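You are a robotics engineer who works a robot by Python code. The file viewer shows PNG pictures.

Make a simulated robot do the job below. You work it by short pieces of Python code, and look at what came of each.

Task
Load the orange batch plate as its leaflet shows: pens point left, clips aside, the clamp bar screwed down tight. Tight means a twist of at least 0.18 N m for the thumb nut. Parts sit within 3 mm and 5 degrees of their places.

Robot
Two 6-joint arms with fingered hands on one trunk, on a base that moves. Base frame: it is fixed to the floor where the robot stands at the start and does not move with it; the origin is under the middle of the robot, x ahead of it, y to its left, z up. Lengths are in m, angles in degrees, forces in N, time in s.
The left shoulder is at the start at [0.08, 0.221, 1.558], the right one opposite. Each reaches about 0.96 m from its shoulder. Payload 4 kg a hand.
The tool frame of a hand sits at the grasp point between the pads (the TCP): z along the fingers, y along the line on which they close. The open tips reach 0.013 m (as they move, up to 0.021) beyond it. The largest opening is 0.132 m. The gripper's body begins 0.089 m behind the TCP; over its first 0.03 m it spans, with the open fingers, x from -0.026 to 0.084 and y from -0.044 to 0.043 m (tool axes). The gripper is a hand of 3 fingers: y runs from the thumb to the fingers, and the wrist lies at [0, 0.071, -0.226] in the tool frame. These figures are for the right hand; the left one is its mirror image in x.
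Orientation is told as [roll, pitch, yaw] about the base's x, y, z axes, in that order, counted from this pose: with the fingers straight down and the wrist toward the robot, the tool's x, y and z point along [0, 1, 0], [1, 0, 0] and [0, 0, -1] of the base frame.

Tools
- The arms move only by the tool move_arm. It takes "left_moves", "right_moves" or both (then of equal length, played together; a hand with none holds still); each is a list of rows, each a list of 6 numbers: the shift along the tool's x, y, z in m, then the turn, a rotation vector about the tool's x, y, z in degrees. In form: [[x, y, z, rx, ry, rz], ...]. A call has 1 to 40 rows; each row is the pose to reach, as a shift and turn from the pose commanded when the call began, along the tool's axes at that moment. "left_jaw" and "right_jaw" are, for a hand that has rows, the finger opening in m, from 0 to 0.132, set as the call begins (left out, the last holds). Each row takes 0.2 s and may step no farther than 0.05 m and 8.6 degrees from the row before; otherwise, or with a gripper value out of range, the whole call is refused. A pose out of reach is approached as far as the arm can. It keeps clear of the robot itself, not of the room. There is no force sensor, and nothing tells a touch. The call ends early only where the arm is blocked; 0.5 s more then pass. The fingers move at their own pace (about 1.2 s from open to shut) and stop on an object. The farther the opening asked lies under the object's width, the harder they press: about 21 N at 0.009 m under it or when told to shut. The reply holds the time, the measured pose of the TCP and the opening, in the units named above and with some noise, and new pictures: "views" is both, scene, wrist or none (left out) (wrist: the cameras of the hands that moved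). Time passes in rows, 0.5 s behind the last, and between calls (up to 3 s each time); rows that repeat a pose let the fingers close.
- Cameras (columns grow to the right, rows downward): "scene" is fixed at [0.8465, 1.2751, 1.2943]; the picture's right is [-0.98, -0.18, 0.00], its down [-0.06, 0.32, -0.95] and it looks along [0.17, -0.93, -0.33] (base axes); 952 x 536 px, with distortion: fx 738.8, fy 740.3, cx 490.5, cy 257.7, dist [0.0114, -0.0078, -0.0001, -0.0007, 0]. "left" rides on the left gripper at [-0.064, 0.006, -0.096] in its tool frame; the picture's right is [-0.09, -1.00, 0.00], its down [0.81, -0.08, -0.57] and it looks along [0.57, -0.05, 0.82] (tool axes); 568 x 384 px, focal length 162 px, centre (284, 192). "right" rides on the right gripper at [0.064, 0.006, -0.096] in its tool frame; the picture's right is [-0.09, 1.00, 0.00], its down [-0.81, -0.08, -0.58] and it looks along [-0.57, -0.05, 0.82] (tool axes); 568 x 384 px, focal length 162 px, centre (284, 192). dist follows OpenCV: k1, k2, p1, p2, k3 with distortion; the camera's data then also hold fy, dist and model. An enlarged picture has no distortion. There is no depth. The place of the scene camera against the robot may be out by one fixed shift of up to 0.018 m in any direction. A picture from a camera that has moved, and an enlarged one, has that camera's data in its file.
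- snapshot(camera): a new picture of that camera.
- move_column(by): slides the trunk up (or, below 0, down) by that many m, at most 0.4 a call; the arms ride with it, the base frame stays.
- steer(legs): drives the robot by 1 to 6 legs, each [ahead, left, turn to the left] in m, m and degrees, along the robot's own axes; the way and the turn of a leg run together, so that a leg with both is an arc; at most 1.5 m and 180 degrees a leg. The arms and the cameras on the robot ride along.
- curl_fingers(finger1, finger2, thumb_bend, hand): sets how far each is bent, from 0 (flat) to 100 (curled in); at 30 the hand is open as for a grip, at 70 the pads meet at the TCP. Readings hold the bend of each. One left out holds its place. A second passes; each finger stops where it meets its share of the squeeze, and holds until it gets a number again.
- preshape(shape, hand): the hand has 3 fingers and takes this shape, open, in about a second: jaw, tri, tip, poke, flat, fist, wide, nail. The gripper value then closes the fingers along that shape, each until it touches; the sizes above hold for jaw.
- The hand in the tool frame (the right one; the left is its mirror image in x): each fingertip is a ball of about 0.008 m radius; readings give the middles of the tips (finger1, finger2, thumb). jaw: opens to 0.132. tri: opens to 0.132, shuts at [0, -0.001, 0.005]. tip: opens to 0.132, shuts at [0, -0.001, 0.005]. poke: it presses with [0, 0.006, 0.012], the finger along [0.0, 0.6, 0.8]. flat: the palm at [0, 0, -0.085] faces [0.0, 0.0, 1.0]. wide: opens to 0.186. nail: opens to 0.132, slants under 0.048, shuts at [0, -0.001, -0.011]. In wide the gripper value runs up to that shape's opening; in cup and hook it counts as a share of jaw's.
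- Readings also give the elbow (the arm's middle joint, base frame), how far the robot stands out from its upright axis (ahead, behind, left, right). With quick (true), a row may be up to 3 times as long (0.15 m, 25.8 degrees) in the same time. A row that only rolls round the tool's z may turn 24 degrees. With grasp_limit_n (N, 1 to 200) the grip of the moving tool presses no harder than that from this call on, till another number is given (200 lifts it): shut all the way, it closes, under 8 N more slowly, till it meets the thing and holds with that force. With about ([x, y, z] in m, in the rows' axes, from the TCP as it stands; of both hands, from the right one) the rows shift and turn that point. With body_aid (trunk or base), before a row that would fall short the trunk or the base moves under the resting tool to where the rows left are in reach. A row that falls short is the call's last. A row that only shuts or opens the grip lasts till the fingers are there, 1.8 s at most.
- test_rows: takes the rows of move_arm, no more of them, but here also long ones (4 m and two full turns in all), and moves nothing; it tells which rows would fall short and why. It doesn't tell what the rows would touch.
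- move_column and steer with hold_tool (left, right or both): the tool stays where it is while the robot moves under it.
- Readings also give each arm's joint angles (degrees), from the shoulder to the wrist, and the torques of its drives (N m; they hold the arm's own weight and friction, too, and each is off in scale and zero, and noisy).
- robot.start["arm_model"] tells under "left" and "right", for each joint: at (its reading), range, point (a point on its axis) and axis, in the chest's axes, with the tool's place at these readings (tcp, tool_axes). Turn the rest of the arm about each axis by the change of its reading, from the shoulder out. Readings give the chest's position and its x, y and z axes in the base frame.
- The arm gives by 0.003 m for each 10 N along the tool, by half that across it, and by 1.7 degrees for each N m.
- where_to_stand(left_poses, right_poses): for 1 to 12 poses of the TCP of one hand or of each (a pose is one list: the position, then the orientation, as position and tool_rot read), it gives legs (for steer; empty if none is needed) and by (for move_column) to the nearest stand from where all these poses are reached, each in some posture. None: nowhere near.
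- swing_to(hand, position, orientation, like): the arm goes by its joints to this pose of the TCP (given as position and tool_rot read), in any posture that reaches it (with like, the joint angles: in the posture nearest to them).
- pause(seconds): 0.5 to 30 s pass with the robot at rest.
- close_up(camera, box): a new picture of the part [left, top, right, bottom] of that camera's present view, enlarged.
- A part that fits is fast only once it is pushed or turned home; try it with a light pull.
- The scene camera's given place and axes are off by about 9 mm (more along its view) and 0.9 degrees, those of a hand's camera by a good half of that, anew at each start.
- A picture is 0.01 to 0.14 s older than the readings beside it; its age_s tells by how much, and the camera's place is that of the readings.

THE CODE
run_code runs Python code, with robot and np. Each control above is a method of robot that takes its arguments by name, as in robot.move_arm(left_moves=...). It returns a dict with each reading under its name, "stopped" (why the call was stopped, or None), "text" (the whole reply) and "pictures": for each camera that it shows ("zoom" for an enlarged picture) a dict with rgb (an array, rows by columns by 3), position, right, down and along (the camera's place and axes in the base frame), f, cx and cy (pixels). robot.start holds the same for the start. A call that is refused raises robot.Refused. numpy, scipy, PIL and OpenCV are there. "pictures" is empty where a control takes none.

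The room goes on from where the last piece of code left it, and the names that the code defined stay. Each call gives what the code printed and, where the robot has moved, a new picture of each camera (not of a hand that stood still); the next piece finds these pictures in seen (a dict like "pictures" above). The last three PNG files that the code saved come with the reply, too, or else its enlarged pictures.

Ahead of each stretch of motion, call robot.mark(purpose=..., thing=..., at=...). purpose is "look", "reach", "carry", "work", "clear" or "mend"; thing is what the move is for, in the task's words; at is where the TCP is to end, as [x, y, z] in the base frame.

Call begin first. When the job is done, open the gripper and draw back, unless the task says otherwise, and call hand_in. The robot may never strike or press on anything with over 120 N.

Request:
begin()

```text
The code runs in /workdir/runs/start0.
time_s: 0.0
left_position: [0.644, 0.2248, 0.985]
left_tool_rot: [0.1, 0.1, 0.0]
left_grip_width: 0.1321
left_shape: jaw
left_bend: [30.0, 30.0, 30.0]
left_fingertips: [[-0.0119, 0.0736, 0.0058], [0.0131, 0.0741, 0.0052], [-0.0001, -0.075, 0.0038]]
left_joint angles: [0.4, 51.0, 0.0, 21.6, -0.3, -112.5, -0.5]
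left_joint torques: [0.0, 21.09, -0.81, 8.91, -0.05, -0.5, -0.15]
left_elbow: [0.3963, 0.2235, 1.352]
right_position: [0.4263, -0.6461, 0.9418]
right_tool_rot: [0.1, 0.1, 0.0]
right_grip_width: 0.1319
right_shape: jaw
right_bend: [30.0, 30.0, 30.0]
right_fingertips: [[0.0112, 0.0743, 0.0049], [-0.0118, 0.0744, 0.0049], [0.0, -0.075, 0.0038]]
right_joint angles: [45.7, 40.9, 0.0, 33.0, -28.0, -102.6, -44.8]
right_joint torques: [0.15, 20.85, -0.3, 6.19, -0.37, -0.36, -0.16]
right_elbow: [0.2724, -0.4175, 1.3012]
trunk travel left (down, up): [-0.811, 0.029]
robot x, y, heading: [-0.0005, 0.0034, 0.1]
stands out: [0.769, 0.29, 0.291, 0.701]
chest position: [0.005, -0.0015, 1.5576]
chest axes: [[1.0, 0.0, -0.0033], [0.0, 1.0, 0.0012], [0.0033, -0.0012, 1.0]]
at 0 s; pictures: scene, right, left
```

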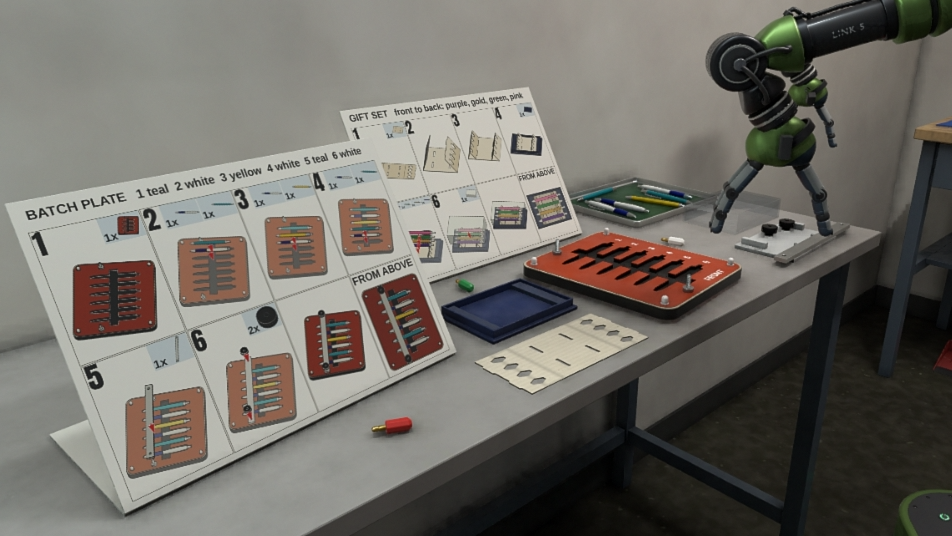

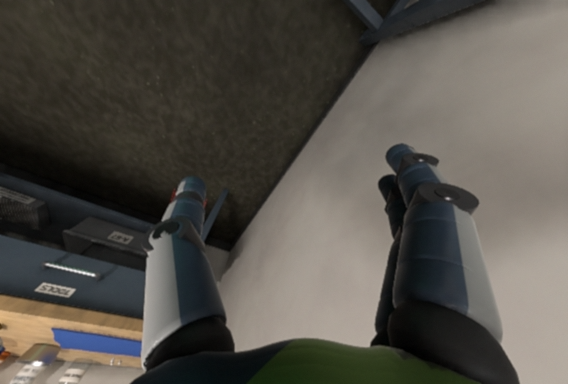

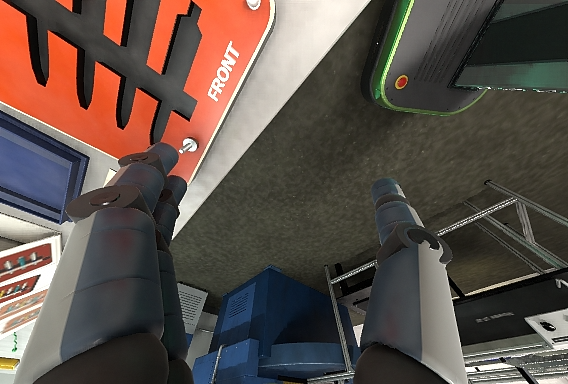

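```python
import numpy as np, json
from PIL import Image
print(robot.start.keys())
print(robot.start['arm_model'])
for k,v in robot.start['pictures'].items():
    print(k,{a:(b if a!='rgb' else b.shape) for a,b in v.items()})
def save(p,name):
    Image.fromarray(p['rgb']).save(name)
def zoom(cam,box,name):
    r=robot.close_up(camera=cam,box=box)
    p=r['pictures']['zoom']; save(p,name); return p
z1=zoom('scene',[0,130,240,370],'z1.png')
z2=zoom('scene',[200,130,440,300],'z2.png')
z3=zoom('scene',[220,250,460,450],'z3.png')
print({a:(b if a!='rgb' else b.shape) for a,b in z1.items()})
```

```text
dict_keys(['stopped', 'text', 'time_s', 'left_position', 'left_tool_rot', 'left_grip_width', 'left_shape', 'left_bend', 'left_fingertips', 'left_joint angles', 'left_joint torques', 'left_elbow', 'right_position', 'right_tool_rot', 'right_grip_width', 'right_shape', 'right_bend', 'right_fingertips', 'right_joint angles', 'right_joint torques', 'right_elbow', 'trunk travel left (down, up)', 'robot x, y, heading', 'stands out', 'chest position', 'chest axes', 'pictures', 'arm_model'])
{'left': {'at': [0.44, 51.0, 0.0, 21.59, -0.3, -112.48, -0.45], 'range': [[-107.0, 107.0], [-66.0, 124.0], [0.0, 0.0], [2.0, 147.0], [-164.0, 164.0], [-115.0, 115.0], [-172.0, 172.0]], 'point': [[0.0745, 0.2228, 0.1037], [0.0748, 0.2227, 0.0001], [0.1625, 0.2233, -0.0704], [0.3908, 0.2249, -0.2053], [0.4841, 0.2255, -0.274], [0.7063, 0.2271, -0.3428], [0.6615, 0.227, -0.3967]], 'axis': [[-0.0033, 0.0012, 1.0], [0.0077, -1.0, 0.0012], [0.0, 0.0, 0.0], [0.0077, -1.0, 0.0012], [-0.9552, -0.007, 0.296], [0.0062, -1.0, -0.0037], [0.6388, 0.0011, 0.7694]], 'slides': [False, False, False, False, False, False, False], 'tcp': [0.6367, 0.2268, -0.5688], 'tool_axes': [[-0.0001, 1.0, -0.0013], [1.0, 0.0001, 0.0052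], [0.0052, -0.0013, -1.0]]}, 'right': {'at': [45.73, 40.93, 0.0, 33.04, -28.04, -102.6, -44.83], 'range': [[-107.0, 107.0], [-66.0, 124.0], [0.0, 0.0], [2.0, 147.0], [-164.0, 164.0], [-115.0, 115.0], [-172.0, 172.0]], 'point': [[0.0745, -0.2189, 0.1043], [0.0748, -0.219, 0.0007], [0.1266, -0.2719, -0.0841], [0.2672, -0.4157, -0.2569], [0.3335, -0.4836, -0.3233], [0.4898, -0.6437, -0.3869], [0.4451, -0.6438, -0.4408]], 'axis': [[0.0033, -0.0012, -1.0], [-0.716, -0.6981, -0.0015], [0.0, 0.0, 0.0], [-0.716, -0.6981, -0.0015], [0.6718, -0.6885, -0.2732], [-0.5428, -0.7086, 0.4508], [-0.6384, -0.0007, -0.7697]], 'slides': [False, False, False, False, False, False, False], 'tcp': [0.4203, -0.6439, -0.6129], 'tool_axes': [[0.0002, 1.0, -0.0011], [1.0, -0.0002, 0.0057], [0.0057, -0.0011, -1.0]]}}
scene {'position': array([0.8465, 1.2751, 1.2943]), 'right': array([-0.9834, -0.1814,  0.    ]), 'down': array([-0.0591,  0.3201, -0.9455]), 'along': array([ 0.1716, -0.9298, -0.3255]), 'f': 738.8, 'cx': 490.5, 'cy': 257.7, 'fy': 740.3, 'dist': array([ 0.0114, -0.0078, -0.0001, -0.0007,  0.    ]), 'model': 'radial', 'age_s': 0.102, 'rgb': (536, 952, 3)}
right {'position': array([ 0.4324, -0.5826,  1.0379]), 'right': array([ 9.957e-01, -9.240e-02, -6.000e-04]), 'down': array([-0.0754, -0.8152,  0.5742]), 'along': array([-0.0536, -0.5718, -0.8187]), 'f': 162.4, 'cx': 284.0, 'cy': 192.0, 'age_s': 0.085, 'rgb': (384, 568, 3)}
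left {'position': array([0.6486, 0.161 , 1.0813]), 'right': array([-9.957e-01, -9.290e-02,  8.000e-04]), 'down': array([-0.0755,  0.8138,  0.5762]), 'along': array([-0.0542,  0.5737, -0.8173]), 'f': 162.4, 'cx': 284.0, 'cy': 192.0, 'age_s': 0.109, 'rgb': (384, 568, 3)}
{'position': array([0.8465, 1.2751, 1.2943]), 'right': array([-0.9834, -0.1814,  0.    ]), 'down': array([-0.0591,  0.3201, -0.9455]), 'along': array([ 0.1716, -0.9298, -0.3255]), 'f': 1658.7, 'cx': 1113.6, 'cy': 285.4, 'age_s': 0.102, 'rgb': (537, 952, 3)}
at 0 s; pictures: z1.png, z2.png, z3.png
```

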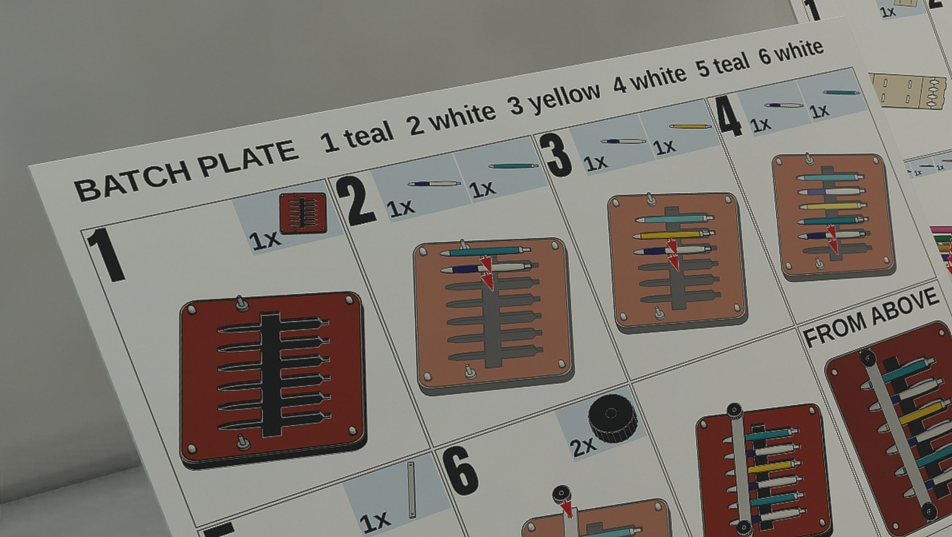

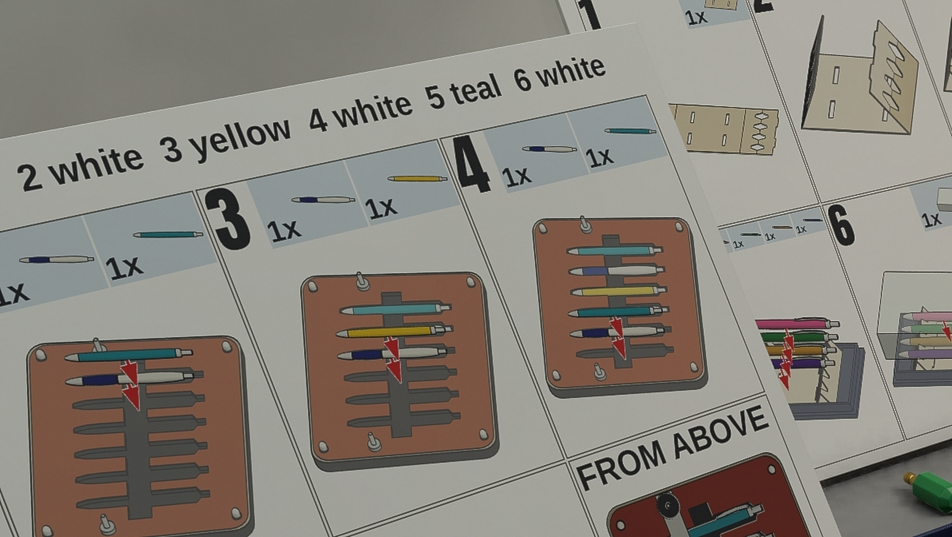

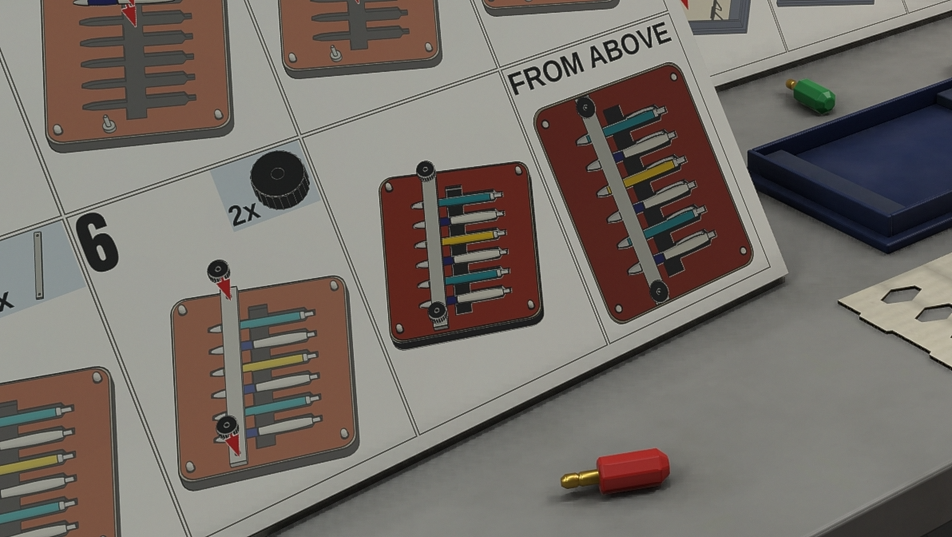

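```python
z1=zoom('scene',[510,215,750,330],'z1.png')
z2=zoom('scene',[560,165,720,235],'z2.png')
z3=zoom('scene',[715,195,875,275],'z3.png')
```

```text
at 0 s; pictures: z1.png, z2.png, z3.png
```

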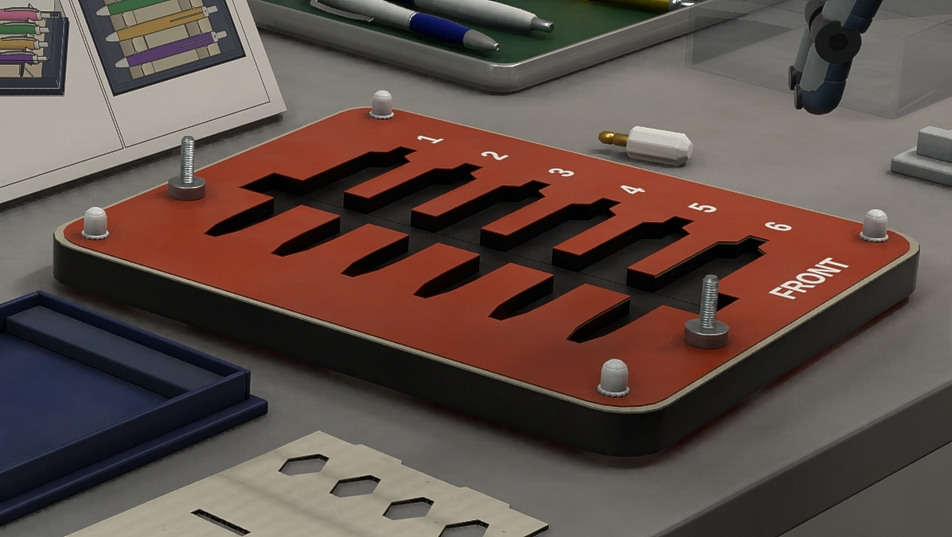

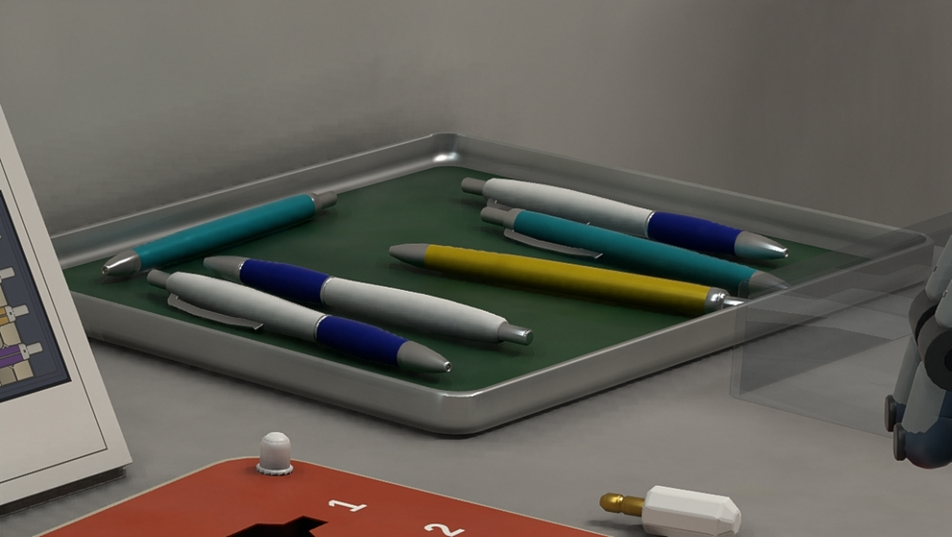

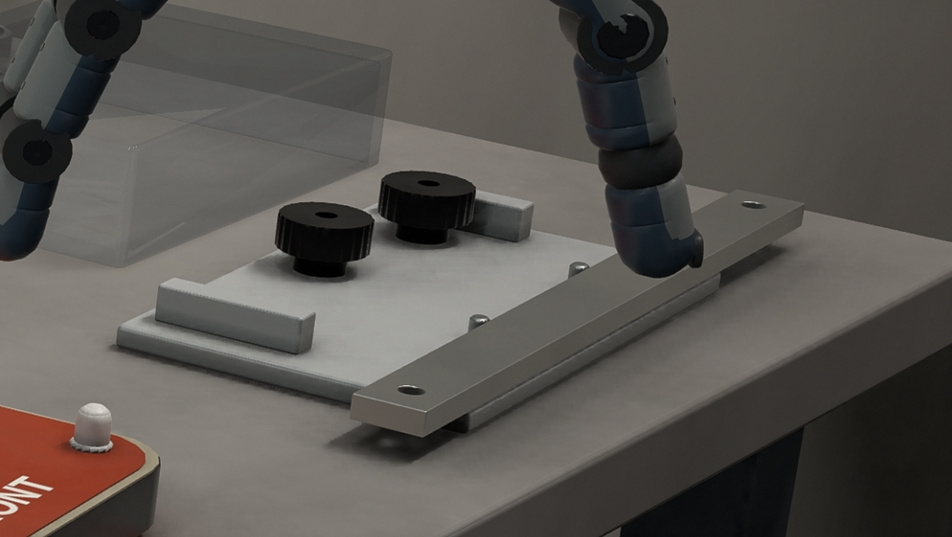

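```python
z4=zoom('scene',[330,265,460,375],'z4.png')
z5=zoom('scene',[100,330,310,480],'z5.png')
z6=zoom('left',[0,0,290,200],'z6.png')
```

```text
at 0 s; pictures: z4.png, z5.png, z6.png
```

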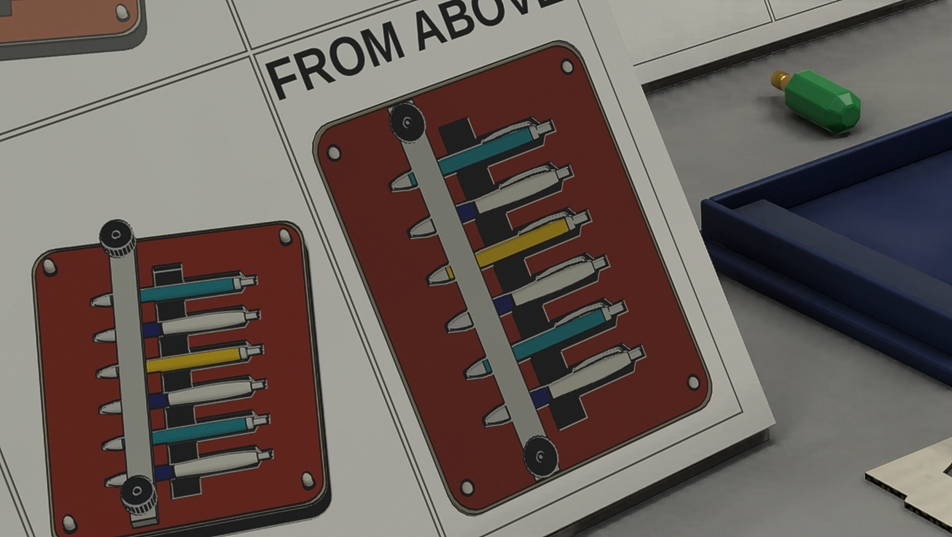

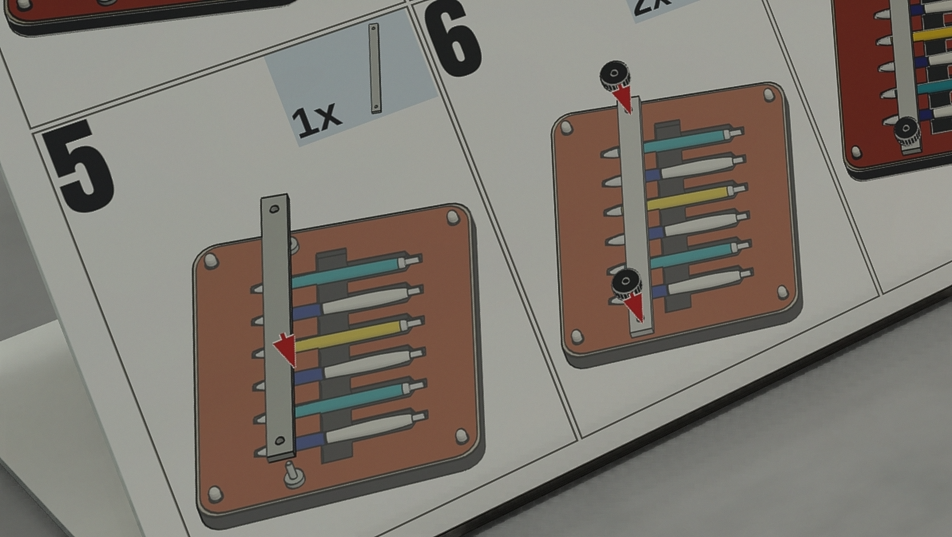

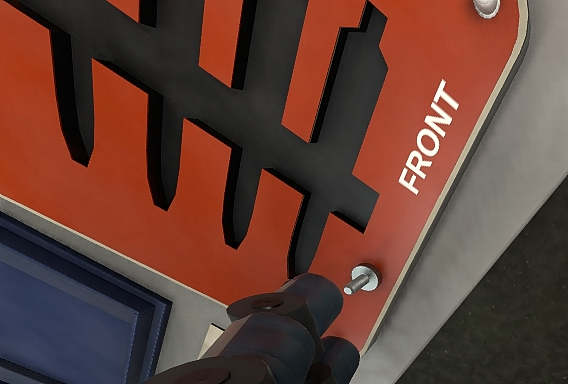

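```python
import cv2
def ray(p,u,v):
    fx=p['f']; fy=p.get('fy',fx)
    x=(u-p['cx'])/fx; y=(v-p['cy'])/fy
    if 'dist' in p and p['dist'] is not None:
        pts=cv2.undistortPoints(np.array([[[u,v]]],float),np.array([[fx,0,p['cx']],[0,fy,p['cy']],[0,0,1]]),np.array(p['dist'],float))
        x,y=pts[0,0]
    d=np.array(p['right'])*x+np.array(p['down'])*y+np.array(p['along'])
    return np.array(p['position'],float),d/np.linalg.norm(d)
def onz(p,u,v,z):
    o,d=ray(p,u,v); return o+d*(z-o[2])/d[2]
def tri(obs):
    A=np.zeros((3,3));b=np.zeros(3);R=[]
    for p,u,v in obs:
        o,d=ray(p,u,v);M=np.eye(3)-np.outer(d,d);A+=M;b+=M@o;R.append((o,M))
    X=np.linalg.solve(A,b)
    return X,[float(np.linalg.norm(M@(X-o))) for o,M in R]
def proj(p,X):
    d=np.array(X,float)-np.array(p['position']);z=d@p['along']
    x=d@p['right']/z;y=d@p['down']/z
    if 'dist' in p and p['dist'] is not None:
        k1,k2,p1,p2,k3=p['dist'];r2=x*x+y*y;c=1+k1*r2+k2*r2*r2+k3*r2**3
        x,y=x*c+2*p1*x*y+p2*(r2+2*x*x),y*c+p1*(r2+2*y*y)+2*p2*x*y
    return np.array([p['cx']+p['f']*x,p['cy']+p.get('fy',p['f'])*y])
np.set_printoptions(precision=4,suppress=True)
S_plate,S_tray,S_bar,L0=z1,z2,z3,z6
for n,s,l in [('stud top',(711,277),(347,291)),('cap FR top',(875,212),(486,10)),('tip6',(570,340),(288,279)),('tip5',(490,318),(225,245)),('tip4',(416,296),(155,207)),('tip3',(343,274),(74,162)),('chan FR',(738,299),(380,194))]:
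    print(n,*tri([(S_plate,*s),(L0,*l)]))
for k in (S_plate,S_tray,S_bar,L0): print({a:(b if a!='rgb' else b.shape) for a,b in k.items()})
```

```text
stud top [0.7464 0.2323 0.9221] [0.0011134037404468666, 0.0011134037404468336]
cap FR top [0.6739 0.1219 0.9136] [0.00011971894943680775, 0.00011971894943682456]
tip6 [0.7953 0.2392 0.8966] [0.0012010606693165433, 0.0012010606693163292]
tip5 [0.8239 0.2222 0.8966] [0.00068630503081156, 0.0006863050308115494]
tip4 [0.8516 0.2053 0.8969] [0.0002094904658662299, 0.00020949046586608188]
tip3 [0.8798 0.1878 0.897 ] [0.0005047889537393778, 0.0005047889537396662]
chan FR [0.731  0.188  0.8977] [0.0006514325783604562, 0.000651432578360592]
{'position': array([0.8465, 1.2751, 1.2943]), 'right': array([-0.9834, -0.1814,  0.    ]), 'down': array([-0.0591,  0.3201, -0.9455]), 'along': array([ 0.1716, -0.9298, -0.3255]), 'f': 2932.1, 'cx': -77.4, 'cy': 209.6, 'age_s': 0.102, 'rgb': (537, 952, 3)}
{'position': array([0.8465, 1.2751, 1.2943]), 'right': array([-0.9834, -0.1814,  0.    ]), 'down': array([-0.0591,  0.3201, -0.9455]), 'along': array([ 0.1716, -0.9298, -0.3255]), 'f': 4398.9, 'cx': -413.9, 'cy': 611.0, 'age_s': 0.102, 'rgb': (537, 952, 3)}
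{'position': array([0.8465, 1.2751, 1.2943]), 'right': array([-0.9834, -0.1814,  0.    ]), 'down': array([-0.0591,  0.3201, -0.9455]), 'along': array([ 0.1716, -0.9298, -0.3255]), 'f': 4408.1, 'cx': -1339.0, 'cy': 403.3, 'age_s': 0.102, 'rgb': (537, 952, 3)}
{'position': array([0.6486, 0.161 , 1.0813]), 'right': array([-0.9957, -0.0929,  0.0008]), 'down': array([-0.0755,  0.8138,  0.5762]), 'along': array([-0.0542,  0.5737, -0.8173]), 'f': 311.8, 'cx': 545.3, 'cy': 368.6, 'age_s': 0.109, 'rgb': (384, 568, 3)}
at 0 s; pictures: none, as the robot has not moved
```

```python
def ortho(p,c,z,head,W,H,res,name=None,grid=0.02):
    # picture up = heading direction, picture right = heading-90
    h=np.radians(head);up=np.array([np.cos(h),np.sin(h),0]);rt=np.array([np.sin(h),-np.cos(h),0])
    nx,ny=int(W/res),int(H/res)
    X,Y=np.meshgrid((np.arange(nx)-nx/2)*res,(ny/2-np.arange(ny))*res)
    P=np.array([c[0],c[1],z])+X[...,None]*rt+Y[...,None]*up
    d=P-np.array(p['position']);zz=d@p['along'];x=d@p['right']/zz;y=d@p['down']/zz
    if 'dist' in p and p['dist'] is not None:
        k1,k2,p1,p2,k3=p['dist'];r2=x*x+y*y;cc=1+k1*r2+k2*r2*r2
        x,y=x*cc+2*p1*x*y+p2*(r2+2*x*x),y*cc+p1*(r2+2*y*y)+2*p2*x*y
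    u=p['cx']+p['f']*x;v=p['cy']+p.get('fy',p['f'])*y
    u[zz<0.005]=-10
    im=cv2.remap(p['rgb'],u.astype(np.float32),v.astype(np.float32),cv2.INTER_CUBIC)
    if name: Image.fromarray(im).save(name)
    def back(a,b): return np.array([c[0],c[1],z])+(a-nx/2)*res*rt+(ny/2-b)*res*up
    return im,back
Sall=zoom('scene',[430,150,900,410],'t.png')
im,bk=ortho(Sall,(0.8,0.05),0.882,0,0.9,0.8,0.001)
for x in np.arange(0.4,1.21,0.1):
    r=int(400-(x-0.8)*1000);cv2.line(im,(0,r),(900,r),(255,255,0),1);cv2.putText(im,'x%.1f'%x,(2,r-2),0,0.4,(255,255,0))
for y in np.arange(-0.4,0.51,0.1):
    c=int(450-(y-0.05)*1000);cv2.line(im,(c,0),(c,800),(0,255,255),1);cv2.putText(im,'y%.1f'%y,(c+2,12),0,0.4,(0,255,255))
Image.fromarray(im).save('top.png')
im,bk=ortho(S_plate,(0.78,0.15),0.897,-31.3,0.3,0.32,0.0004,'top_plate.png')
im,bk=ortho(S_tray,(0.85,-0.17),0.885,-31.3,0.45,0.4,0.0005,'top_tray.png')
```

```text
at 0 s; pictures: top.png, top_plate.png, top_tray.png
```

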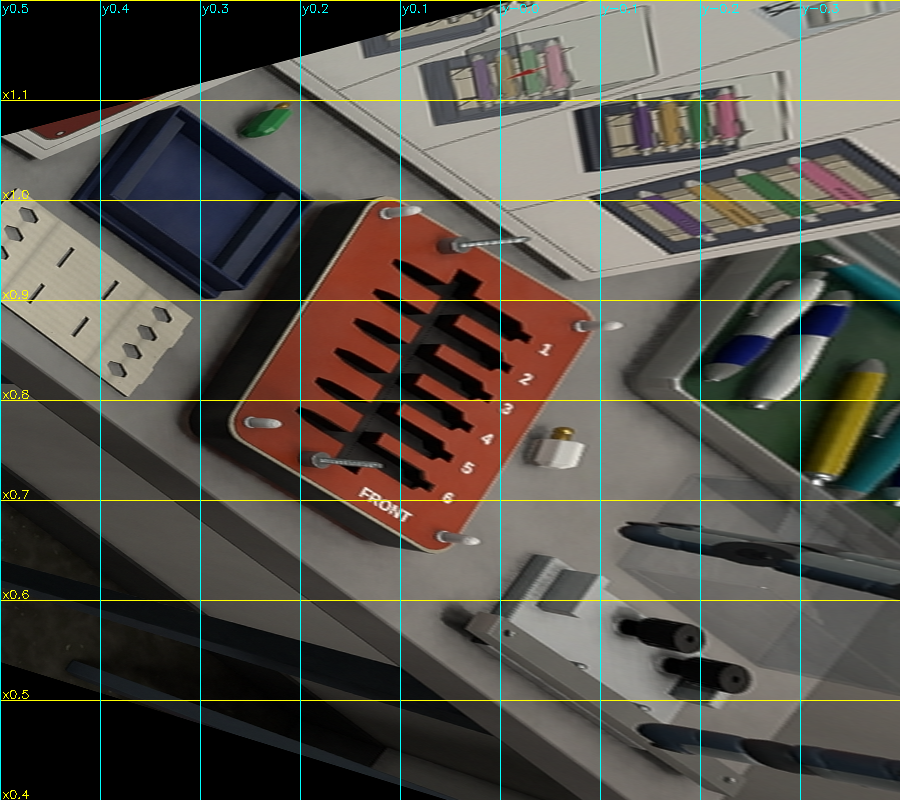

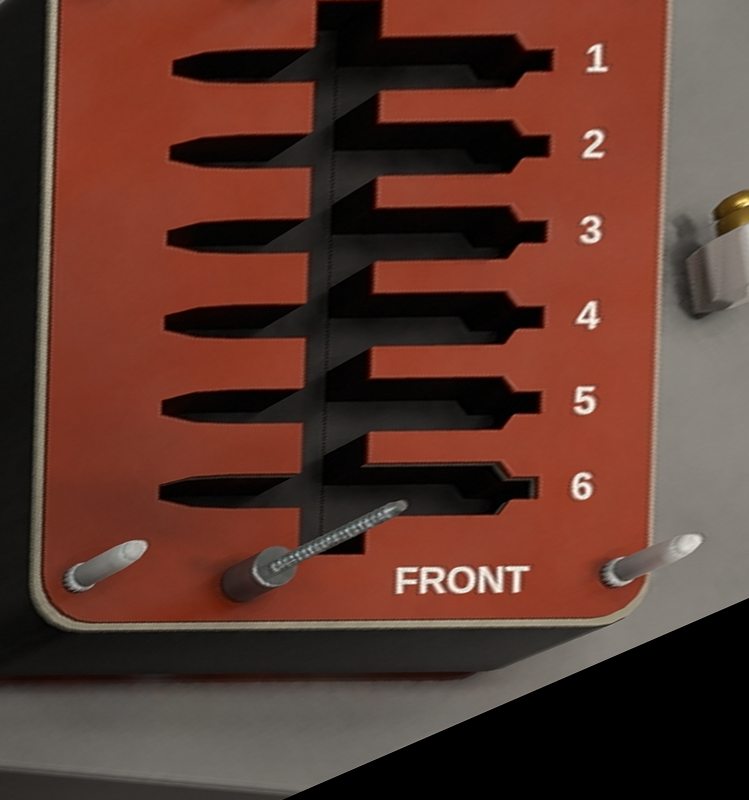

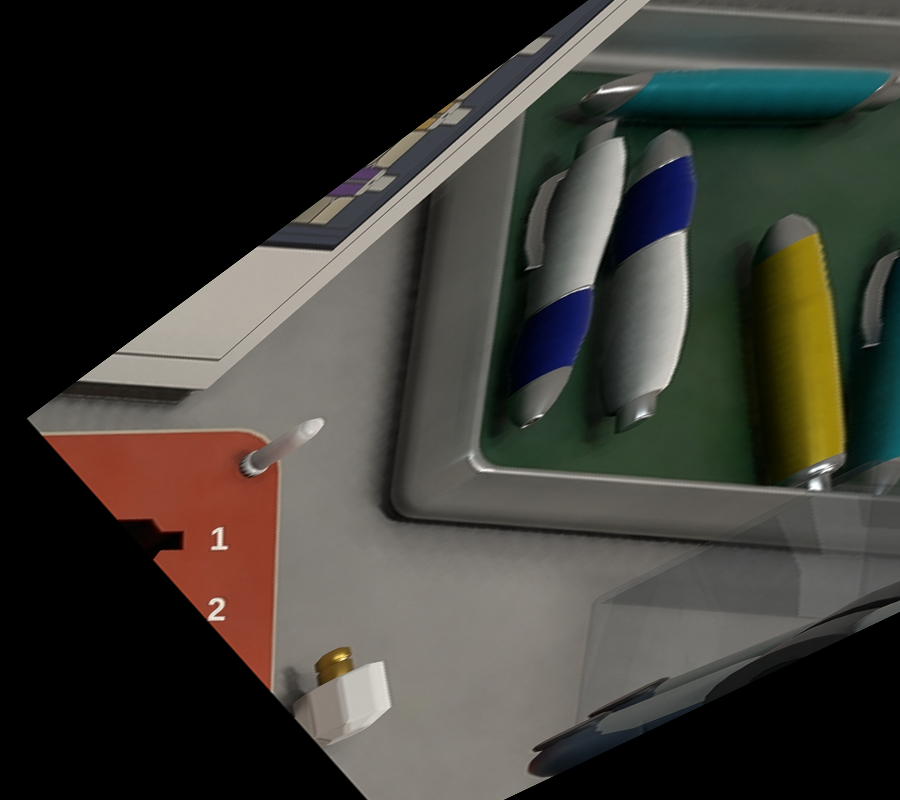

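```python
Sfull=robot.snapshot(camera='scene')['pictures']['scene']
Lfull=robot.snapshot(camera='left')['pictures']['left']
Rfull=robot.snapshot(camera='right')['pictures']['right']
a=zoom('scene',[552,200,952,536],'a.png'); b=zoom('left',[284,0,568,192],'b.png'); c=zoom('right',[0,100,300,384],'c.png')
A_,B_,C_=a,b,c
```

```text
at 0 s; pictures: a.png, b.png, c.png
```

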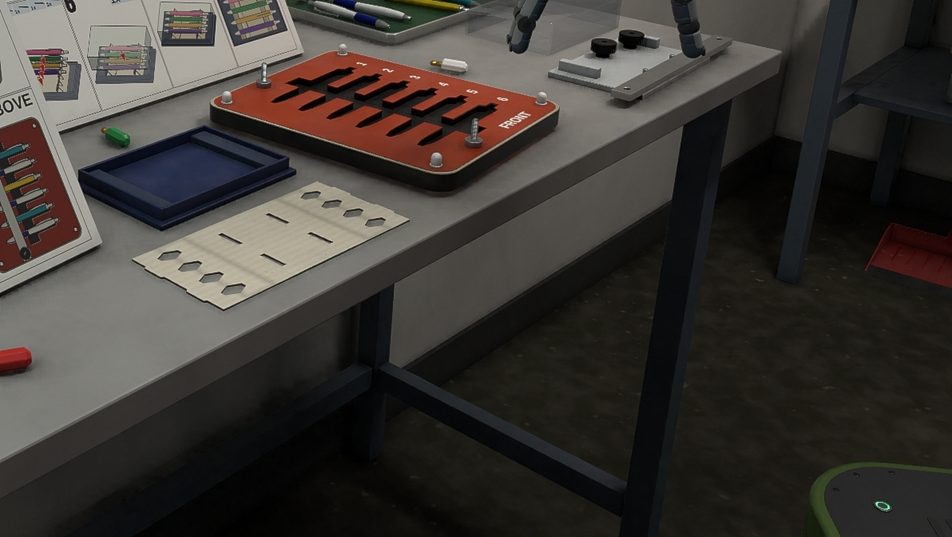

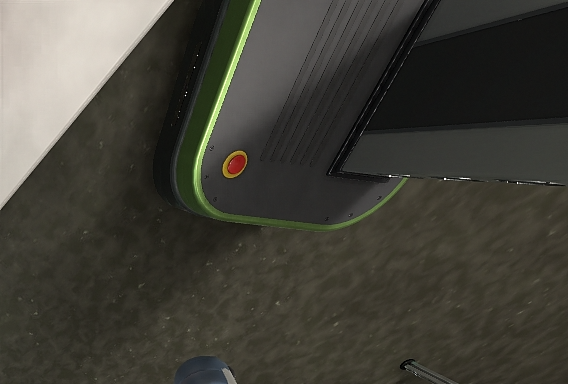

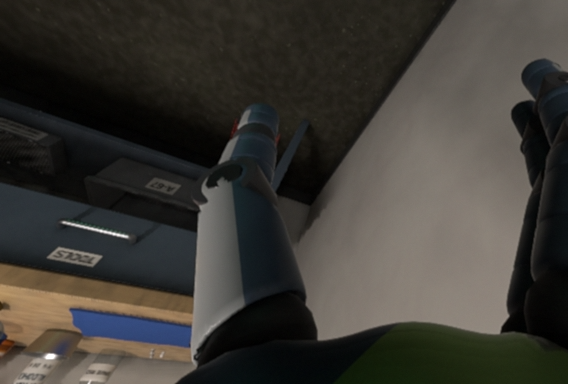

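```python
for z in (0.86,0.87,0.875,0.88):
    e1=onz(A_,780,51,z);e2=onz(A_,0,461,z);l1=onz(B_,174,0,z);l2=onz(B_,0,208,z)
    d=(e2-e1)/np.linalg.norm(e2-e1);n=np.array([d[1],-d[0],0])
    d2=(l2-l1)/np.linalg.norm(l2-l1)
    print(z,e1,e2,'hd',np.degrees(np.arctan2(n[1],n[0])),np.degrees(np.arctan2(-d2[0],d2[1])),'n',e1@n,l1@n,l2@n)
# base
for z in (0.2,0.25,0.3):
    print(z,[onz(B_,*q,z) for q in [(258,0),(200,170),(215,218),(330,228),(330,174),(435,0)]])
print('col top ray',ray(B_,568,186))
print('leg',onz(A_,362,460,0),'bench leg',onz(A_,790,282,0),'corner',onz(A_,775,170,0),'wall',onz(A_,480,360,0))
# leaflet gift set
zt=0.872
print('leaflet2 bottom',onz(Sfull,582,235,zt),onz(Sfull,432,282,zt),'leaflet1',onz(Sfull,456,354,zt),onz(Sfull,126,515,zt))
print('legs top',[onz(A_,*q,0.84) for q in [(683,128),(730,100)]])
```

```text
0.86 [ 0.3361 -0.2632  0.86  ] [1.0451 0.7105 0.86  ] hd -36.05901520717644 -38.0484314111852 n 0.4266818294662999 0.4081570417144596 0.4121568896974824
0.87 [ 0.3479 -0.2278  0.87  ] [1.0406 0.7235 0.87  ] hd -36.05901520717644 -38.0484314111852 n 0.4153323265636013 0.40912454683360344 0.4129436515729288
0.875 [ 0.3538 -0.2101  0.875 ] [1.0383 0.73   0.875 ] hd -36.059015207176444 -38.04843141118517 n 0.40965757511225176 0.40960829939317545 0.413337032510652
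0.88 [ 0.3596 -0.1924  0.88  ] [1.036  0.7365 0.88  ] hd -36.059015207176444 -38.04843141118516 n 0.40398282366090243 0.4100920519527474 0.41373041344837536
0.2 [array([ 0.2039, -0.111 ,  0.2   ]), array([0.1937, 0.1465, 0.2   ]), array([0.1135, 0.2374, 0.2   ]), array([-0.1814,  0.2323,  0.2   ]), array([-0.1052,  0.1263,  0.2   ]), array([-0.1156, -0.1408,  0.2   ])]
0.25 [array([ 0.2291, -0.0955,  0.25  ]), array([0.2195, 0.1473, 0.25  ]), array([0.1439, 0.233 , 0.25  ]), array([-0.1343,  0.2283,  0.25  ]), array([-0.0624,  0.1282,  0.25  ]), array([-0.0722, -0.1237,  0.25  ])]
0.3 [array([ 0.2543, -0.0801,  0.3   ]), array([0.2453, 0.1481, 0.3   ]), array([0.1742, 0.2287, 0.3   ]), array([-0.0872,  0.2242,  0.3   ]), array([-0.0197,  0.1302,  0.3   ]), array([-0.0289, -0.1066,  0.3   ])]
col top ray (array([0.6486, 0.161 , 1.0813]), array([-0.8312, -0.0403, -0.5545]))
leg [ 0.8109 -0.5261  0.    ] bench leg [-0.1401 -1.3713  0.    ] corner [-0.3075 -2.0754  0.    ] wall [ 0.5824 -0.9011  0.    ]
leaflet2 bottom [ 0.92   -0.0951  0.872 ] [1.1397 0.2032 0.872 ] leaflet1 [1.0441 0.4467 0.872 ] [1.2567 0.8031 0.872 ]
legs top [array([ 0.5038, -0.0088,  0.84  ]), array([ 0.4291, -0.1156,  0.84  ])]
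at 0 s; pictures: none, as the robot has not moved
```

```python
from scipy.spatial.transform import Rotation as Rot
from scipy.optimize import least_squares
TH=np.radians(-36.5);Nn=np.array([np.cos(TH),np.sin(TH),0]);Ll=np.array([-np.sin(TH),np.cos(TH),0])
def NL(p): return np.array([p@Nn,p@Ll,p[2]])
def fromNL(n,l,z): return n*Nn+l*Ll+np.array([0,0,z])
pens0={'whiteA':((449,367),(148,277)),'whiteB':((204,263),(531,336)),'yellow':((388,251),(748,306)),'tealN':((792,289),(482,213)),'whiteC':((788,254),(462,184)),'tealF':((104,271),(336,198))}
P0={}
for k,(t,b) in pens0.items():
    T=onz(S_tray,*t,0.883);B=onz(S_tray,*b,0.883);d=T-B
    P0[k]=(T,B);print(k,T,B,'len %.3f hd %.0f'%(np.linalg.norm(d),np.degrees(np.arctan2(d[1],d[0]))),'mid NL',NL((T+B)/2))
_,bk=ortho(S_plate,(0.78,0.15),0.897,-31.3,0.3,0.32,0.0004)
for n,q in [('ch1',(348,62)),('ch6',(333,490)),('studF',(245,582))]: print(n,bk(*q),NL(bk(*q)))
for n,q,z in [('hole1',(411,390),0.893),('hole2',(753,204),0.893),('nut1',(325,214),0.9),('nut2',(428,183),0.9)]:
    X=onz(S_bar,*q,z);print(n,X,NL(X))
X=onz(S_plate,187,196,0.897);print('studB',X,NL(X))
for q in [(582,235),(432,282)]: print('leaflet bottom',NL(onz(Sfull,*q,0.874)))
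# leaflet top corner: same L as bottom right corner
Lb=NL(onz(Sfull,582,235,0.874))[1];o,d=ray(Sfull,528,87);print('leaflet top',NL(o+d*(Lb-o@Ll)/(d@Ll)))
AM=robot.start['arm_model']
R0=np.array([[0,1,0],[1,0,0],[0,0,-1.]]).T
def rpy2R(r): return Rot.from_euler('xyz',r,degrees=True).as_matrix()@R0
def R2rpy(R): return Rot.from_matrix(R@R0.T).as_euler('xyz',degrees=True)
def fk(h,q,pts=False):
    m=AM[h];R=np.eye(3);t=np.zeros(3);J=[]
    for i in range(7):
        a=np.array(m['axis'][i]);p=np.array(m['point'][i]);J.append(R@p+t)
        if i==2: continue
        Ri=Rot.from_rotvec(a/np.linalg.norm(a)*np.radians(q[i]-m['at'][i])).as_matrix()
        t=R@(p-Ri@p)+t;R=R@Ri
    out=(R@np.array(m['tcp'])+t,R@np.array(m['tool_axes']).T)
    return out+(J,) if pts else out
for h in AM:
    p,R=fk(h,AM[h]['at']);print(h,R.T@(np.array(AM[h]['point'][5])-p),R.T@np.array(AM[h]['axis'][6]),np.linalg.norm(np.array(AM[h]['point'][3])-AM[h]['point'][1]),np.linalg.norm(np.array(AM[h]['point'][5])-AM[h]['point'][3]))
```

```text
whiteA [ 0.8193 -0.2058  0.883 ] [ 0.9283 -0.3092  0.883 ] len 0.150 hd 137 mid NL [0.8556 0.3128 0.883 ]
whiteB [ 0.9091 -0.3337  0.883 ] [ 0.791  -0.2515  0.883 ] len 0.144 hd -35 mid NL [0.8574 0.2704 0.883 ]
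yellow [ 0.8418 -0.3644  0.883 ] [ 0.7135 -0.307   0.883 ] len 0.141 hd -24 mid NL [0.8248 0.1927 0.883 ]
tealN [ 0.6962 -0.3345  0.883 ] [ 0.8065 -0.4316  0.883 ] len 0.147 hd 139 mid NL [0.8318 0.139  0.883 ]
whiteC [ 0.6939 -0.3871  0.883 ] [ 0.814  -0.4794  0.883 ] len 0.151 hd 142 mid NL [0.8638 0.1002 0.883 ]
tealF [ 0.9449 -0.3151  0.883 ] [ 0.863  -0.4463  0.883 ] len 0.155 hd 58 mid NL [0.9531 0.2317 0.883 ]
ch1 [0.901  0.0888 0.897 ] [0.6715 0.6074 0.897 ]
ch6 [0.7579 0.1829 0.897 ] [0.5004 0.5978 0.897 ]
studF [0.7447 0.2321 0.897 ] [0.4606 0.6295 0.897 ]
hole1 [0.5746 0.0279 0.893 ] [0.4453 0.3642 0.893 ]
hole2 [ 0.4315 -0.1873  0.893 ] [0.4582 0.1061 0.893 ]
nut1 [ 0.5737 -0.1255  0.9   ] [0.5359 0.2403 0.9   ]
nut2 [ 0.5352 -0.1682  0.9   ] [0.5303 0.1832 0.9   ]
studB [0.9494 0.1026 0.897 ] [0.7022 0.6472 0.897 ]
leaflet bottom [0.792  0.4758 0.874 ]
leaflet bottom [0.7911 0.8445 0.874 ]
leaflet top [0.9425 0.4758 1.1399]
left [-0.      0.0708 -0.2256] [ 0.      0.6428 -0.7661] 0.37689521090085504 0.34416760451849626
right [-0.      0.0708 -0.2256] [ 0.     -0.6428  0.7661] 0.37691698024896675 0.3441435165741177
at 0 s; pictures: none, as the robot has not moved
```

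```python
print('wall by right cam',[NL(onz(Rfull,*q,0)) for q in [(372,48),(300,150),(235,245)]])
print('wall by scene',[NL(onz(A_,*q,0)) for q in [(480,360),(600,280),(775,170)]])
print('tray rim',[NL(onz(S_tray,*q,0.893)) for q in [(445,133),(60,233),(935,237),(455,398)]])
print('table far edge',[NL(onz(Sfull,*q,0.874)) for q in [(0,352),(45,340),(880,232),(800,205)]])
def ik(h,p,R,q0):
    lo=np.array([r[0] for r in AM[h]['range']]);hi=np.array([r[1] for r in AM[h]['range']]);idx=[0,1,3,4,5,6]
    def f(x):
        q=np.zeros(7);q[idx]=x;pp,RR=fk(h,q)
        return np.r_[(pp-p)*5,Rot.from_matrix(RR@R.T).as_rotvec()]
    s=least_squares(f,np.clip(np.array(q0,float)[idx],lo[idx]+.1,hi[idx]-.1),bounds=(lo[idx],hi[idx]),x_scale=30,max_nfev=60)
    q=np.zeros(7);q[idx]=s.x;return q,np.linalg.norm(s.fun)
# analytic IK (ideal geometry), chest frame
def aik(h,p,R):
    m=AM[h];sg=1 if h=='left' else -1
    W=p+R@np.array([0,0.0708,-0.2256]);S=np.array(m['point'][1]);d=W-S
    az=np.arctan2(d[1],d[0]);r=np.hypot(d[0],d[1]);D=np.linalg.norm(d)
    a,b=0.3769,0.3442
    if D>a+b-0.002: return None
    pit=np.arctan2(-d[2],r);al=np.arccos((a*a+D*D-b*b)/(2*a*D));be=np.arccos((b*b+D*D-a*a)/(2*b*D))
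    return np.degrees(az),np.degrees(pit+al),np.degrees(pit-be),D
for h in AM:
    m=AM[h];P=np.array(m['point']);
    for i,j in [(1,2),(1,3),(3,4),(4,5),(3,5)]:
        d=P[j]-P[i];print(h,i,j,np.degrees(np.arctan2(-d[2],np.hypot(d[0],d[1]))),np.linalg.norm(d))
z=zoom('scene',[540,60,952,260],'a.png')
```

```text
wall by right cam [array([0.9945, 0.1093, 0.    ]), array([ 0.9855, -0.4895,  0.    ]), array([ 0.9859, -1.6522,  0.    ])]
wall by scene [array([ 1.0041, -0.3779,  0.    ]), array([ 1.005 , -0.8766,  0.    ]), array([ 0.9873, -1.8513,  0.    ])]
tray rim [array([0.9733, 0.0654, 0.893 ]), array([0.9701, 0.3075, 0.893 ]), array([0.7437, 0.0741, 0.893 ]), array([0.7365, 0.3801, 0.893 ])]
table far edge [array([0.971 , 1.4017, 0.874 ]), array([0.9717, 1.3507, 0.874 ]), array([0.41  , 0.0387, 0.874 ]), array([ 0.6091, -0.045 ,  0.874 ])]
left 1 2 38.79434105728193 0.11252510830921249
left 1 3 33.02323308409981 0.37689521090085504
left 3 4 36.364928517136086 0.11586604334316418
left 4 5 17.203724057708254 0.2326130692802965
left 3 5 23.547840403046713 0.34416760451849626
right 1 2 48.87606307230889 0.11257304295434141
right 1 3 43.11301579971264 0.37691698024896675
right 3 4 34.97972789713178 0.11582340005370241
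right 4 5 15.867933854875806 0.23260838333989606
right 3 5 22.19434356990436 0.3441435165741177
at 0 s; pictures: a.png
```

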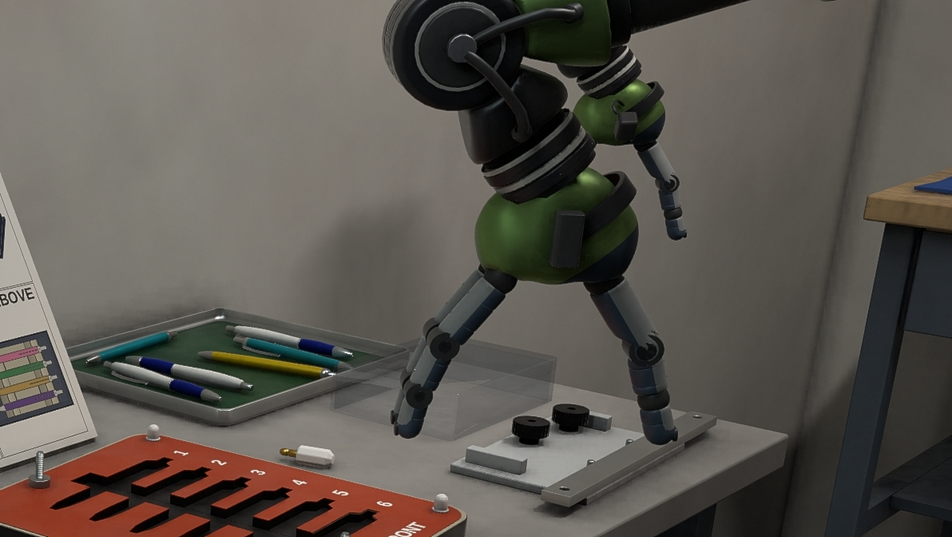

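```python
def yawR(y): return rpy2R([0,0,y])
def allik(h,p,R):
    # returns both wrist branches, unconstrained wrist
    a=aik(h,p,R)
    if a is None: return []
    m=AM[h];P=np.array(m['point']);d=P[3]-P[1];u0=np.degrees(np.arctan2(-d[2],np.hypot(d[0],d[1])));az0=np.degrees(np.arctan2(d[1],d[0]))
    d=P[5]-P[3];f0=np.degrees(np.arctan2(-d[2],np.hypot(d[0],d[1])))
    W=p+R@np.array([0,0.0708,-0.2256]);d=W-P[1];az=np.degrees(np.arctan2(d[1],d[0]));D=np.linalg.norm(d);pit=np.degrees(np.arctan2(-d[2],np.hypot(d[0],d[1])))
    A,B=0.3769,0.3442
    al=np.degrees(np.arccos((A*A+D*D-B*B)/(2*A*D)));be=np.degrees(np.arccos((B*B+D*D-A*A)/(2*B*D)))
    u=pit+al;f=pit-be
    q=np.array(m['at'],float);s1=1 if h=='left' else -1
    q[0]+=s1*(az-az0);q[1]-=(u-u0);q[3]+=(u-f)-(u0-f0)
    q[4:]=0
    _,Rz=fk(h,q)
    # axes at zero wrist
    ax=[];Rr=np.eye(3)
    for i in range(7):
        aa=np.array(m['axis'][i],float)
        if i==2: continue
        aa/=np.linalg.norm(aa);ax.append(Rr@aa);Rr=Rr@Rot.from_rotvec(aa*np.radians(q[i]-m['at'][i])).as_matrix()
    a5,a6,a7=ax[3:];s7=np.sign(a5@a7);e2=a6-a5*(a5@a6);e2/=np.linalg.norm(e2);Bm=np.c_[a5,e2,np.cross(a5,e2)]
    E=Rot.from_matrix(Bm.T@R@Rz.T@Bm).as_euler('XYX',degrees=True)
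    w=lambda x:(x+180)%360-180
    out=[]
    for e in (E,[E[0]+180,-E[1],E[2]+180]):
        qq=q.copy();qq[4:]=[w(e[0]),e[1],w(s7*e[2])];out.append(qq)
    return sorted(out,key=lambda x:x[5])
def margin(h,q):
    r=np.array(AM[h]['range']);mm=np.minimum(q-r[:,0],r[:,1]-q);mm[2]=99;return mm.min()
for h in AM:
    p,R=fk(h,AM[h]['at']);print(allik(h,p,R),AM[h]['at'])
p,R=np.array([0.5,-0.1,-0.5]),yawR(140);q=allik('right',p,R)[0];print(q,fk('right',q)[0],R2rpy(fk('right',q)[1]))
def tochest(nl,yaw,stand):
    n,l,hd,zc=stand;Rb=Rot.from_euler('z',hd,degrees=True).as_matrix()
    return Rb.T@(np.array(nl)-[n,l,zc])-[0.005,0,0],yawR(yaw-hd)
st=(0.17,0.47,0,1.5)
np.set_printoptions(precision=1,suppress=True,linewidth=160)
for nm,nl in [('tealF',(0.935,0.23,0.88)),('slot1',(0.67,0.607,0.897)),('slot6',(0.5,0.6,0.897))]:
    print(nm)
    for y in range(-180,181,15):
        s=allik('right',*tochest(nl,y,st))
        print(y,*[str(q)+(' ok' if margin('right',q)>0 else ' --') for q in s])
np.set_printoptions(precision=4,suppress=True)
```

```text
[array([   0.4403,   51.0002,    0.    ,   21.5866,   -0.2987, -112.4768,
         -0.4488]), array([  0.4403,  51.0002,   0.    ,  21.5866, 179.7013, 112.4768,
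       179.5512])] [0.44, 51.0, 0.0, 21.59, -0.3, -112.48, -0.45]
[array([  45.7554,   40.9064,    0.    ,   33.0863,  -28.0593, -102.6073,
        -44.8675]), array([ 45.7554,  40.9064,   0.    ,  33.0863, 151.9407, 102.6073,
       135.1325])] [45.73, 40.93, 0.0, 33.04, -28.04, -102.6, -44.83]
[ -23.8187    5.4864    0.      106.5798  -35.1186  -91.5744 -123.7395] [ 0.5003 -0.1014 -0.5003] [  0.0012   0.0045 140.0034]
tealF
-180
-165
-150
-135
-120
-105
-90
-75
-60
-45
-30
-15
0
15
30
45
60
75
90
105
120
135
150
165
180
slot1
-180 [ -45.4   18.6    0.    71.7  -30.6  -63.5 -127.2] ok [-45.4  18.6   0.   71.7 149.4  63.5  52.8] ok
-165 [ -43.7   16.6    0.    74.5  -21.5  -56.8 -145. ] ok [-43.7  16.6   0.   74.5 158.5  56.8  35. ] ok
-150 [ -41.7   15.5    0.    76.1   -9.3  -52.6 -165.2] ok [-41.7  15.5   0.   76.1 170.7  52.6  14.8] --
-135 [-39.5  15.4   0.   76.3   4.7 -52.  173. ] -- [ -39.5   15.4    0.    76.3 -175.3   52.    -7. ] --
-120 [-37.3  16.1   0.   75.2  17.8 -55.  152. ] ok [ -37.3   16.1    0.    75.2 -162.2   55.   -28. ] ok
-105 [-35.5  17.8   0.   72.9  28.1 -60.9 133.3] ok [ -35.5   17.8    0.    72.9 -151.9   60.9  -46.7] ok
-90 [-34.1  20.2   0.   69.4  35.  -68.6 117.2] ok [ -34.1   20.2    0.    69.4 -145.    68.6  -62.8] ok
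-75 [-33.2  23.2   0.   64.8  39.  -77.  102.9] ok [ -33.2   23.2    0.    64.8 -141.    77.   -77.1] ok
-60 [-32.8  26.8   0.   59.2  40.3 -85.2  89.6] ok [ -32.8   26.8    0.    59.2 -139.7   85.2  -90.4] ok
-45 [-32.9  30.8   0.   52.7  39.2 -92.7  76.6] ok [ -32.9   30.8    0.    52.7 -140.8   92.7 -103.4] ok
-30 [-33.6  35.    0.   45.3  35.8 -99.   63.4] ok [ -33.6   35.     0.    45.3 -144.2   99.  -116.6] ok
-15 [ -34.6   39.6    0.    37.1   30.3 -103.4   49.6] ok [ -34.6   39.6    0.    37.1 -149.7  103.4 -130.4] ok
0 [ -35.8   44.8    0.    27.4   23.1 -105.3   35.3] ok [ -35.8   44.8    0.    27.4 -156.9  105.3 -144.7] ok
15
30
45
60
75 [ -44.    47.1    0.    22.9  -19.9 -104.9  -30.2] ok [-44.   47.1   0.   22.9 160.1 104.9 149.8] ok
90 [ -45.3   41.5    0.    33.8  -27.6 -104.3  -44.6] ok [-45.3  41.5   0.   33.8 152.4 104.3 135.4] ok
105 [ -46.5   36.7    0.    42.4  -33.7 -100.7  -58.5] ok [-46.5  36.7   0.   42.4 146.3 100.7 121.5] ok
120 [-47.2  32.3   0.   50.  -37.9 -95.  -71.9] ok [-47.2  32.3   0.   50.  142.1  95.  108.1] ok
135 [-47.6  28.2   0.   56.9 -39.8 -87.9 -84.9] ok [-47.6  28.2   0.   56.9 140.2  87.9  95.1] ok
150 [-47.4  24.5   0.   62.8 -39.4 -79.9 -98. ] ok [-47.4  24.5   0.   62.8 140.6  79.9  82. ] ok
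165 [ -46.7   21.2    0.    67.8  -36.4  -71.5 -111.9] ok [-46.7  21.2   0.   67.8 143.6  71.5  68.1] ok
180 [ -45.4   18.6    0.    71.7  -30.6  -63.5 -127.2] ok [-45.4  18.6   0.   71.7 149.4  63.5  52.8] ok
slot6
-180 [ -62.7    1.4    0.    94.1  -35.7  -77.3 -114.9] ok [-62.7   1.4   0.   94.1 144.3  77.3  65.1] ok
-165 [ -61.1   -0.9    0.    96.6  -29.7  -68.5 -129.6] ok [-61.1  -0.9   0.   96.6 150.3  68.5  50.4] ok
-150 [ -58.8   -2.6    0.    98.5  -20.5  -61.2 -146.8] ok [-58.8  -2.6   0.   98.5 159.5  61.2  33.2] ok
-135 [ -56.1   -3.6    0.    99.5   -8.3  -56.8 -166.7] ok [-56.1  -3.6   0.   99.5 171.7  56.8  13.3] --
-120 [-53.2  -3.7   0.   99.6   5.5 -56.3 171.8] ok [ -53.2   -3.7    0.    99.6 -174.5   56.3   -8.2] --
-105 [-50.3  -2.9   0.   98.8  18.2 -59.9 151.3] ok [ -50.3   -2.9    0.    98.8 -161.8   59.9  -28.7] ok
-90 [-47.9  -1.4   0.   97.2  28.2 -66.6 133.5] ok [ -47.9   -1.4    0.    97.2 -151.8   66.6  -46.5] ok
-75 [-46.2   0.8   0.   94.8  34.9 -75.1 118.3] ok [ -46.2    0.8    0.    94.8 -145.1   75.1  -61.7] ok
-60 [-45.1   3.4   0.   91.7  38.8 -84.4 105. ] ok [ -45.1    3.4    0.    91.7 -141.2   84.4  -75. ] ok
-45 [-44.8   6.2   0.   88.3  40.3 -93.7  92.8] ok [ -44.8    6.2    0.    88.3 -139.7   93.7  -87.2] ok
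-30 [ -45.1    9.1    0.    84.7   39.7 -102.5   81. ] ok [ -45.1    9.1    0.    84.7 -140.3  102.5  -99. ] ok
-15 [ -46.    11.9    0.    81.1   37.1 -110.6   68.9] ok [ -46.    11.9    0.    81.1 -142.9  110.6 -111.1] ok
0 [ -47.3   14.4    0.    77.7   32.4 -117.6   56. ] -- [ -47.3   14.4    0.    77.7 -147.6  117.6 -124. ] --
15 [ -49.    16.4    0.    74.9   25.7 -123.4   42. ] -- [ -49.    16.4    0.    74.9 -154.3  123.4 -138. ] --
30 [ -50.9   17.9    0.    72.8   17.  -127.6   26.7] -- [ -50.9   17.9    0.    72.8 -163.   127.6 -153.3] --
45 [ -52.9   18.7    0.    71.6    6.8 -129.8   10.4] -- [ -52.9   18.7    0.    71.6 -173.2  129.8 -169.6] --
60 [ -55.1   18.8    0.    71.4   -4.  -130.1   -6.5] -- [-55.1  18.8   0.   71.4 176.  130.1 173.5] --
75 [ -57.1   18.1    0.    72.4  -14.3 -128.2  -23. ] -- [-57.1  18.1   0.   72.4 165.7 128.2 157. ] --
90 [ -59.1   16.8    0.    74.3  -23.4 -124.5  -38.5] -- [-59.1  16.8   0.   74.3 156.6 124.5 141.5] --
105 [ -60.8   14.9    0.    76.9  -30.6 -119.1  -52.8] -- [-60.8  14.9   0.   76.9 149.4 119.1 127.2] --
120 [ -62.3   12.5    0.    80.2  -35.8 -112.3  -65.9] ok [-62.3  12.5   0.   80.2 144.2 112.3 114.1] ok
135 [ -63.3    9.8    0.    83.8  -38.9 -104.4  -78.1] ok [-63.3   9.8   0.   83.8 141.1 104.4 101.9] ok
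150 [-63.7   7.    0.   87.4 -39.9 -95.8 -90. ] ok [-63.7   7.    0.   87.4 140.1  95.8  90. ] ok
165 [ -63.6    4.1    0.    90.9  -38.9  -86.6 -102. ] ok [-63.6   4.1   0.   90.9 141.1  86.6  78. ] ok
180 [ -62.7    1.4    0.    94.1  -35.7  -77.3 -114.9] ok [-62.7   1.4   0.   94.1 144.3  77.3  65.1] ok
at 0 s; pictures: none, as the robot has not moved
```

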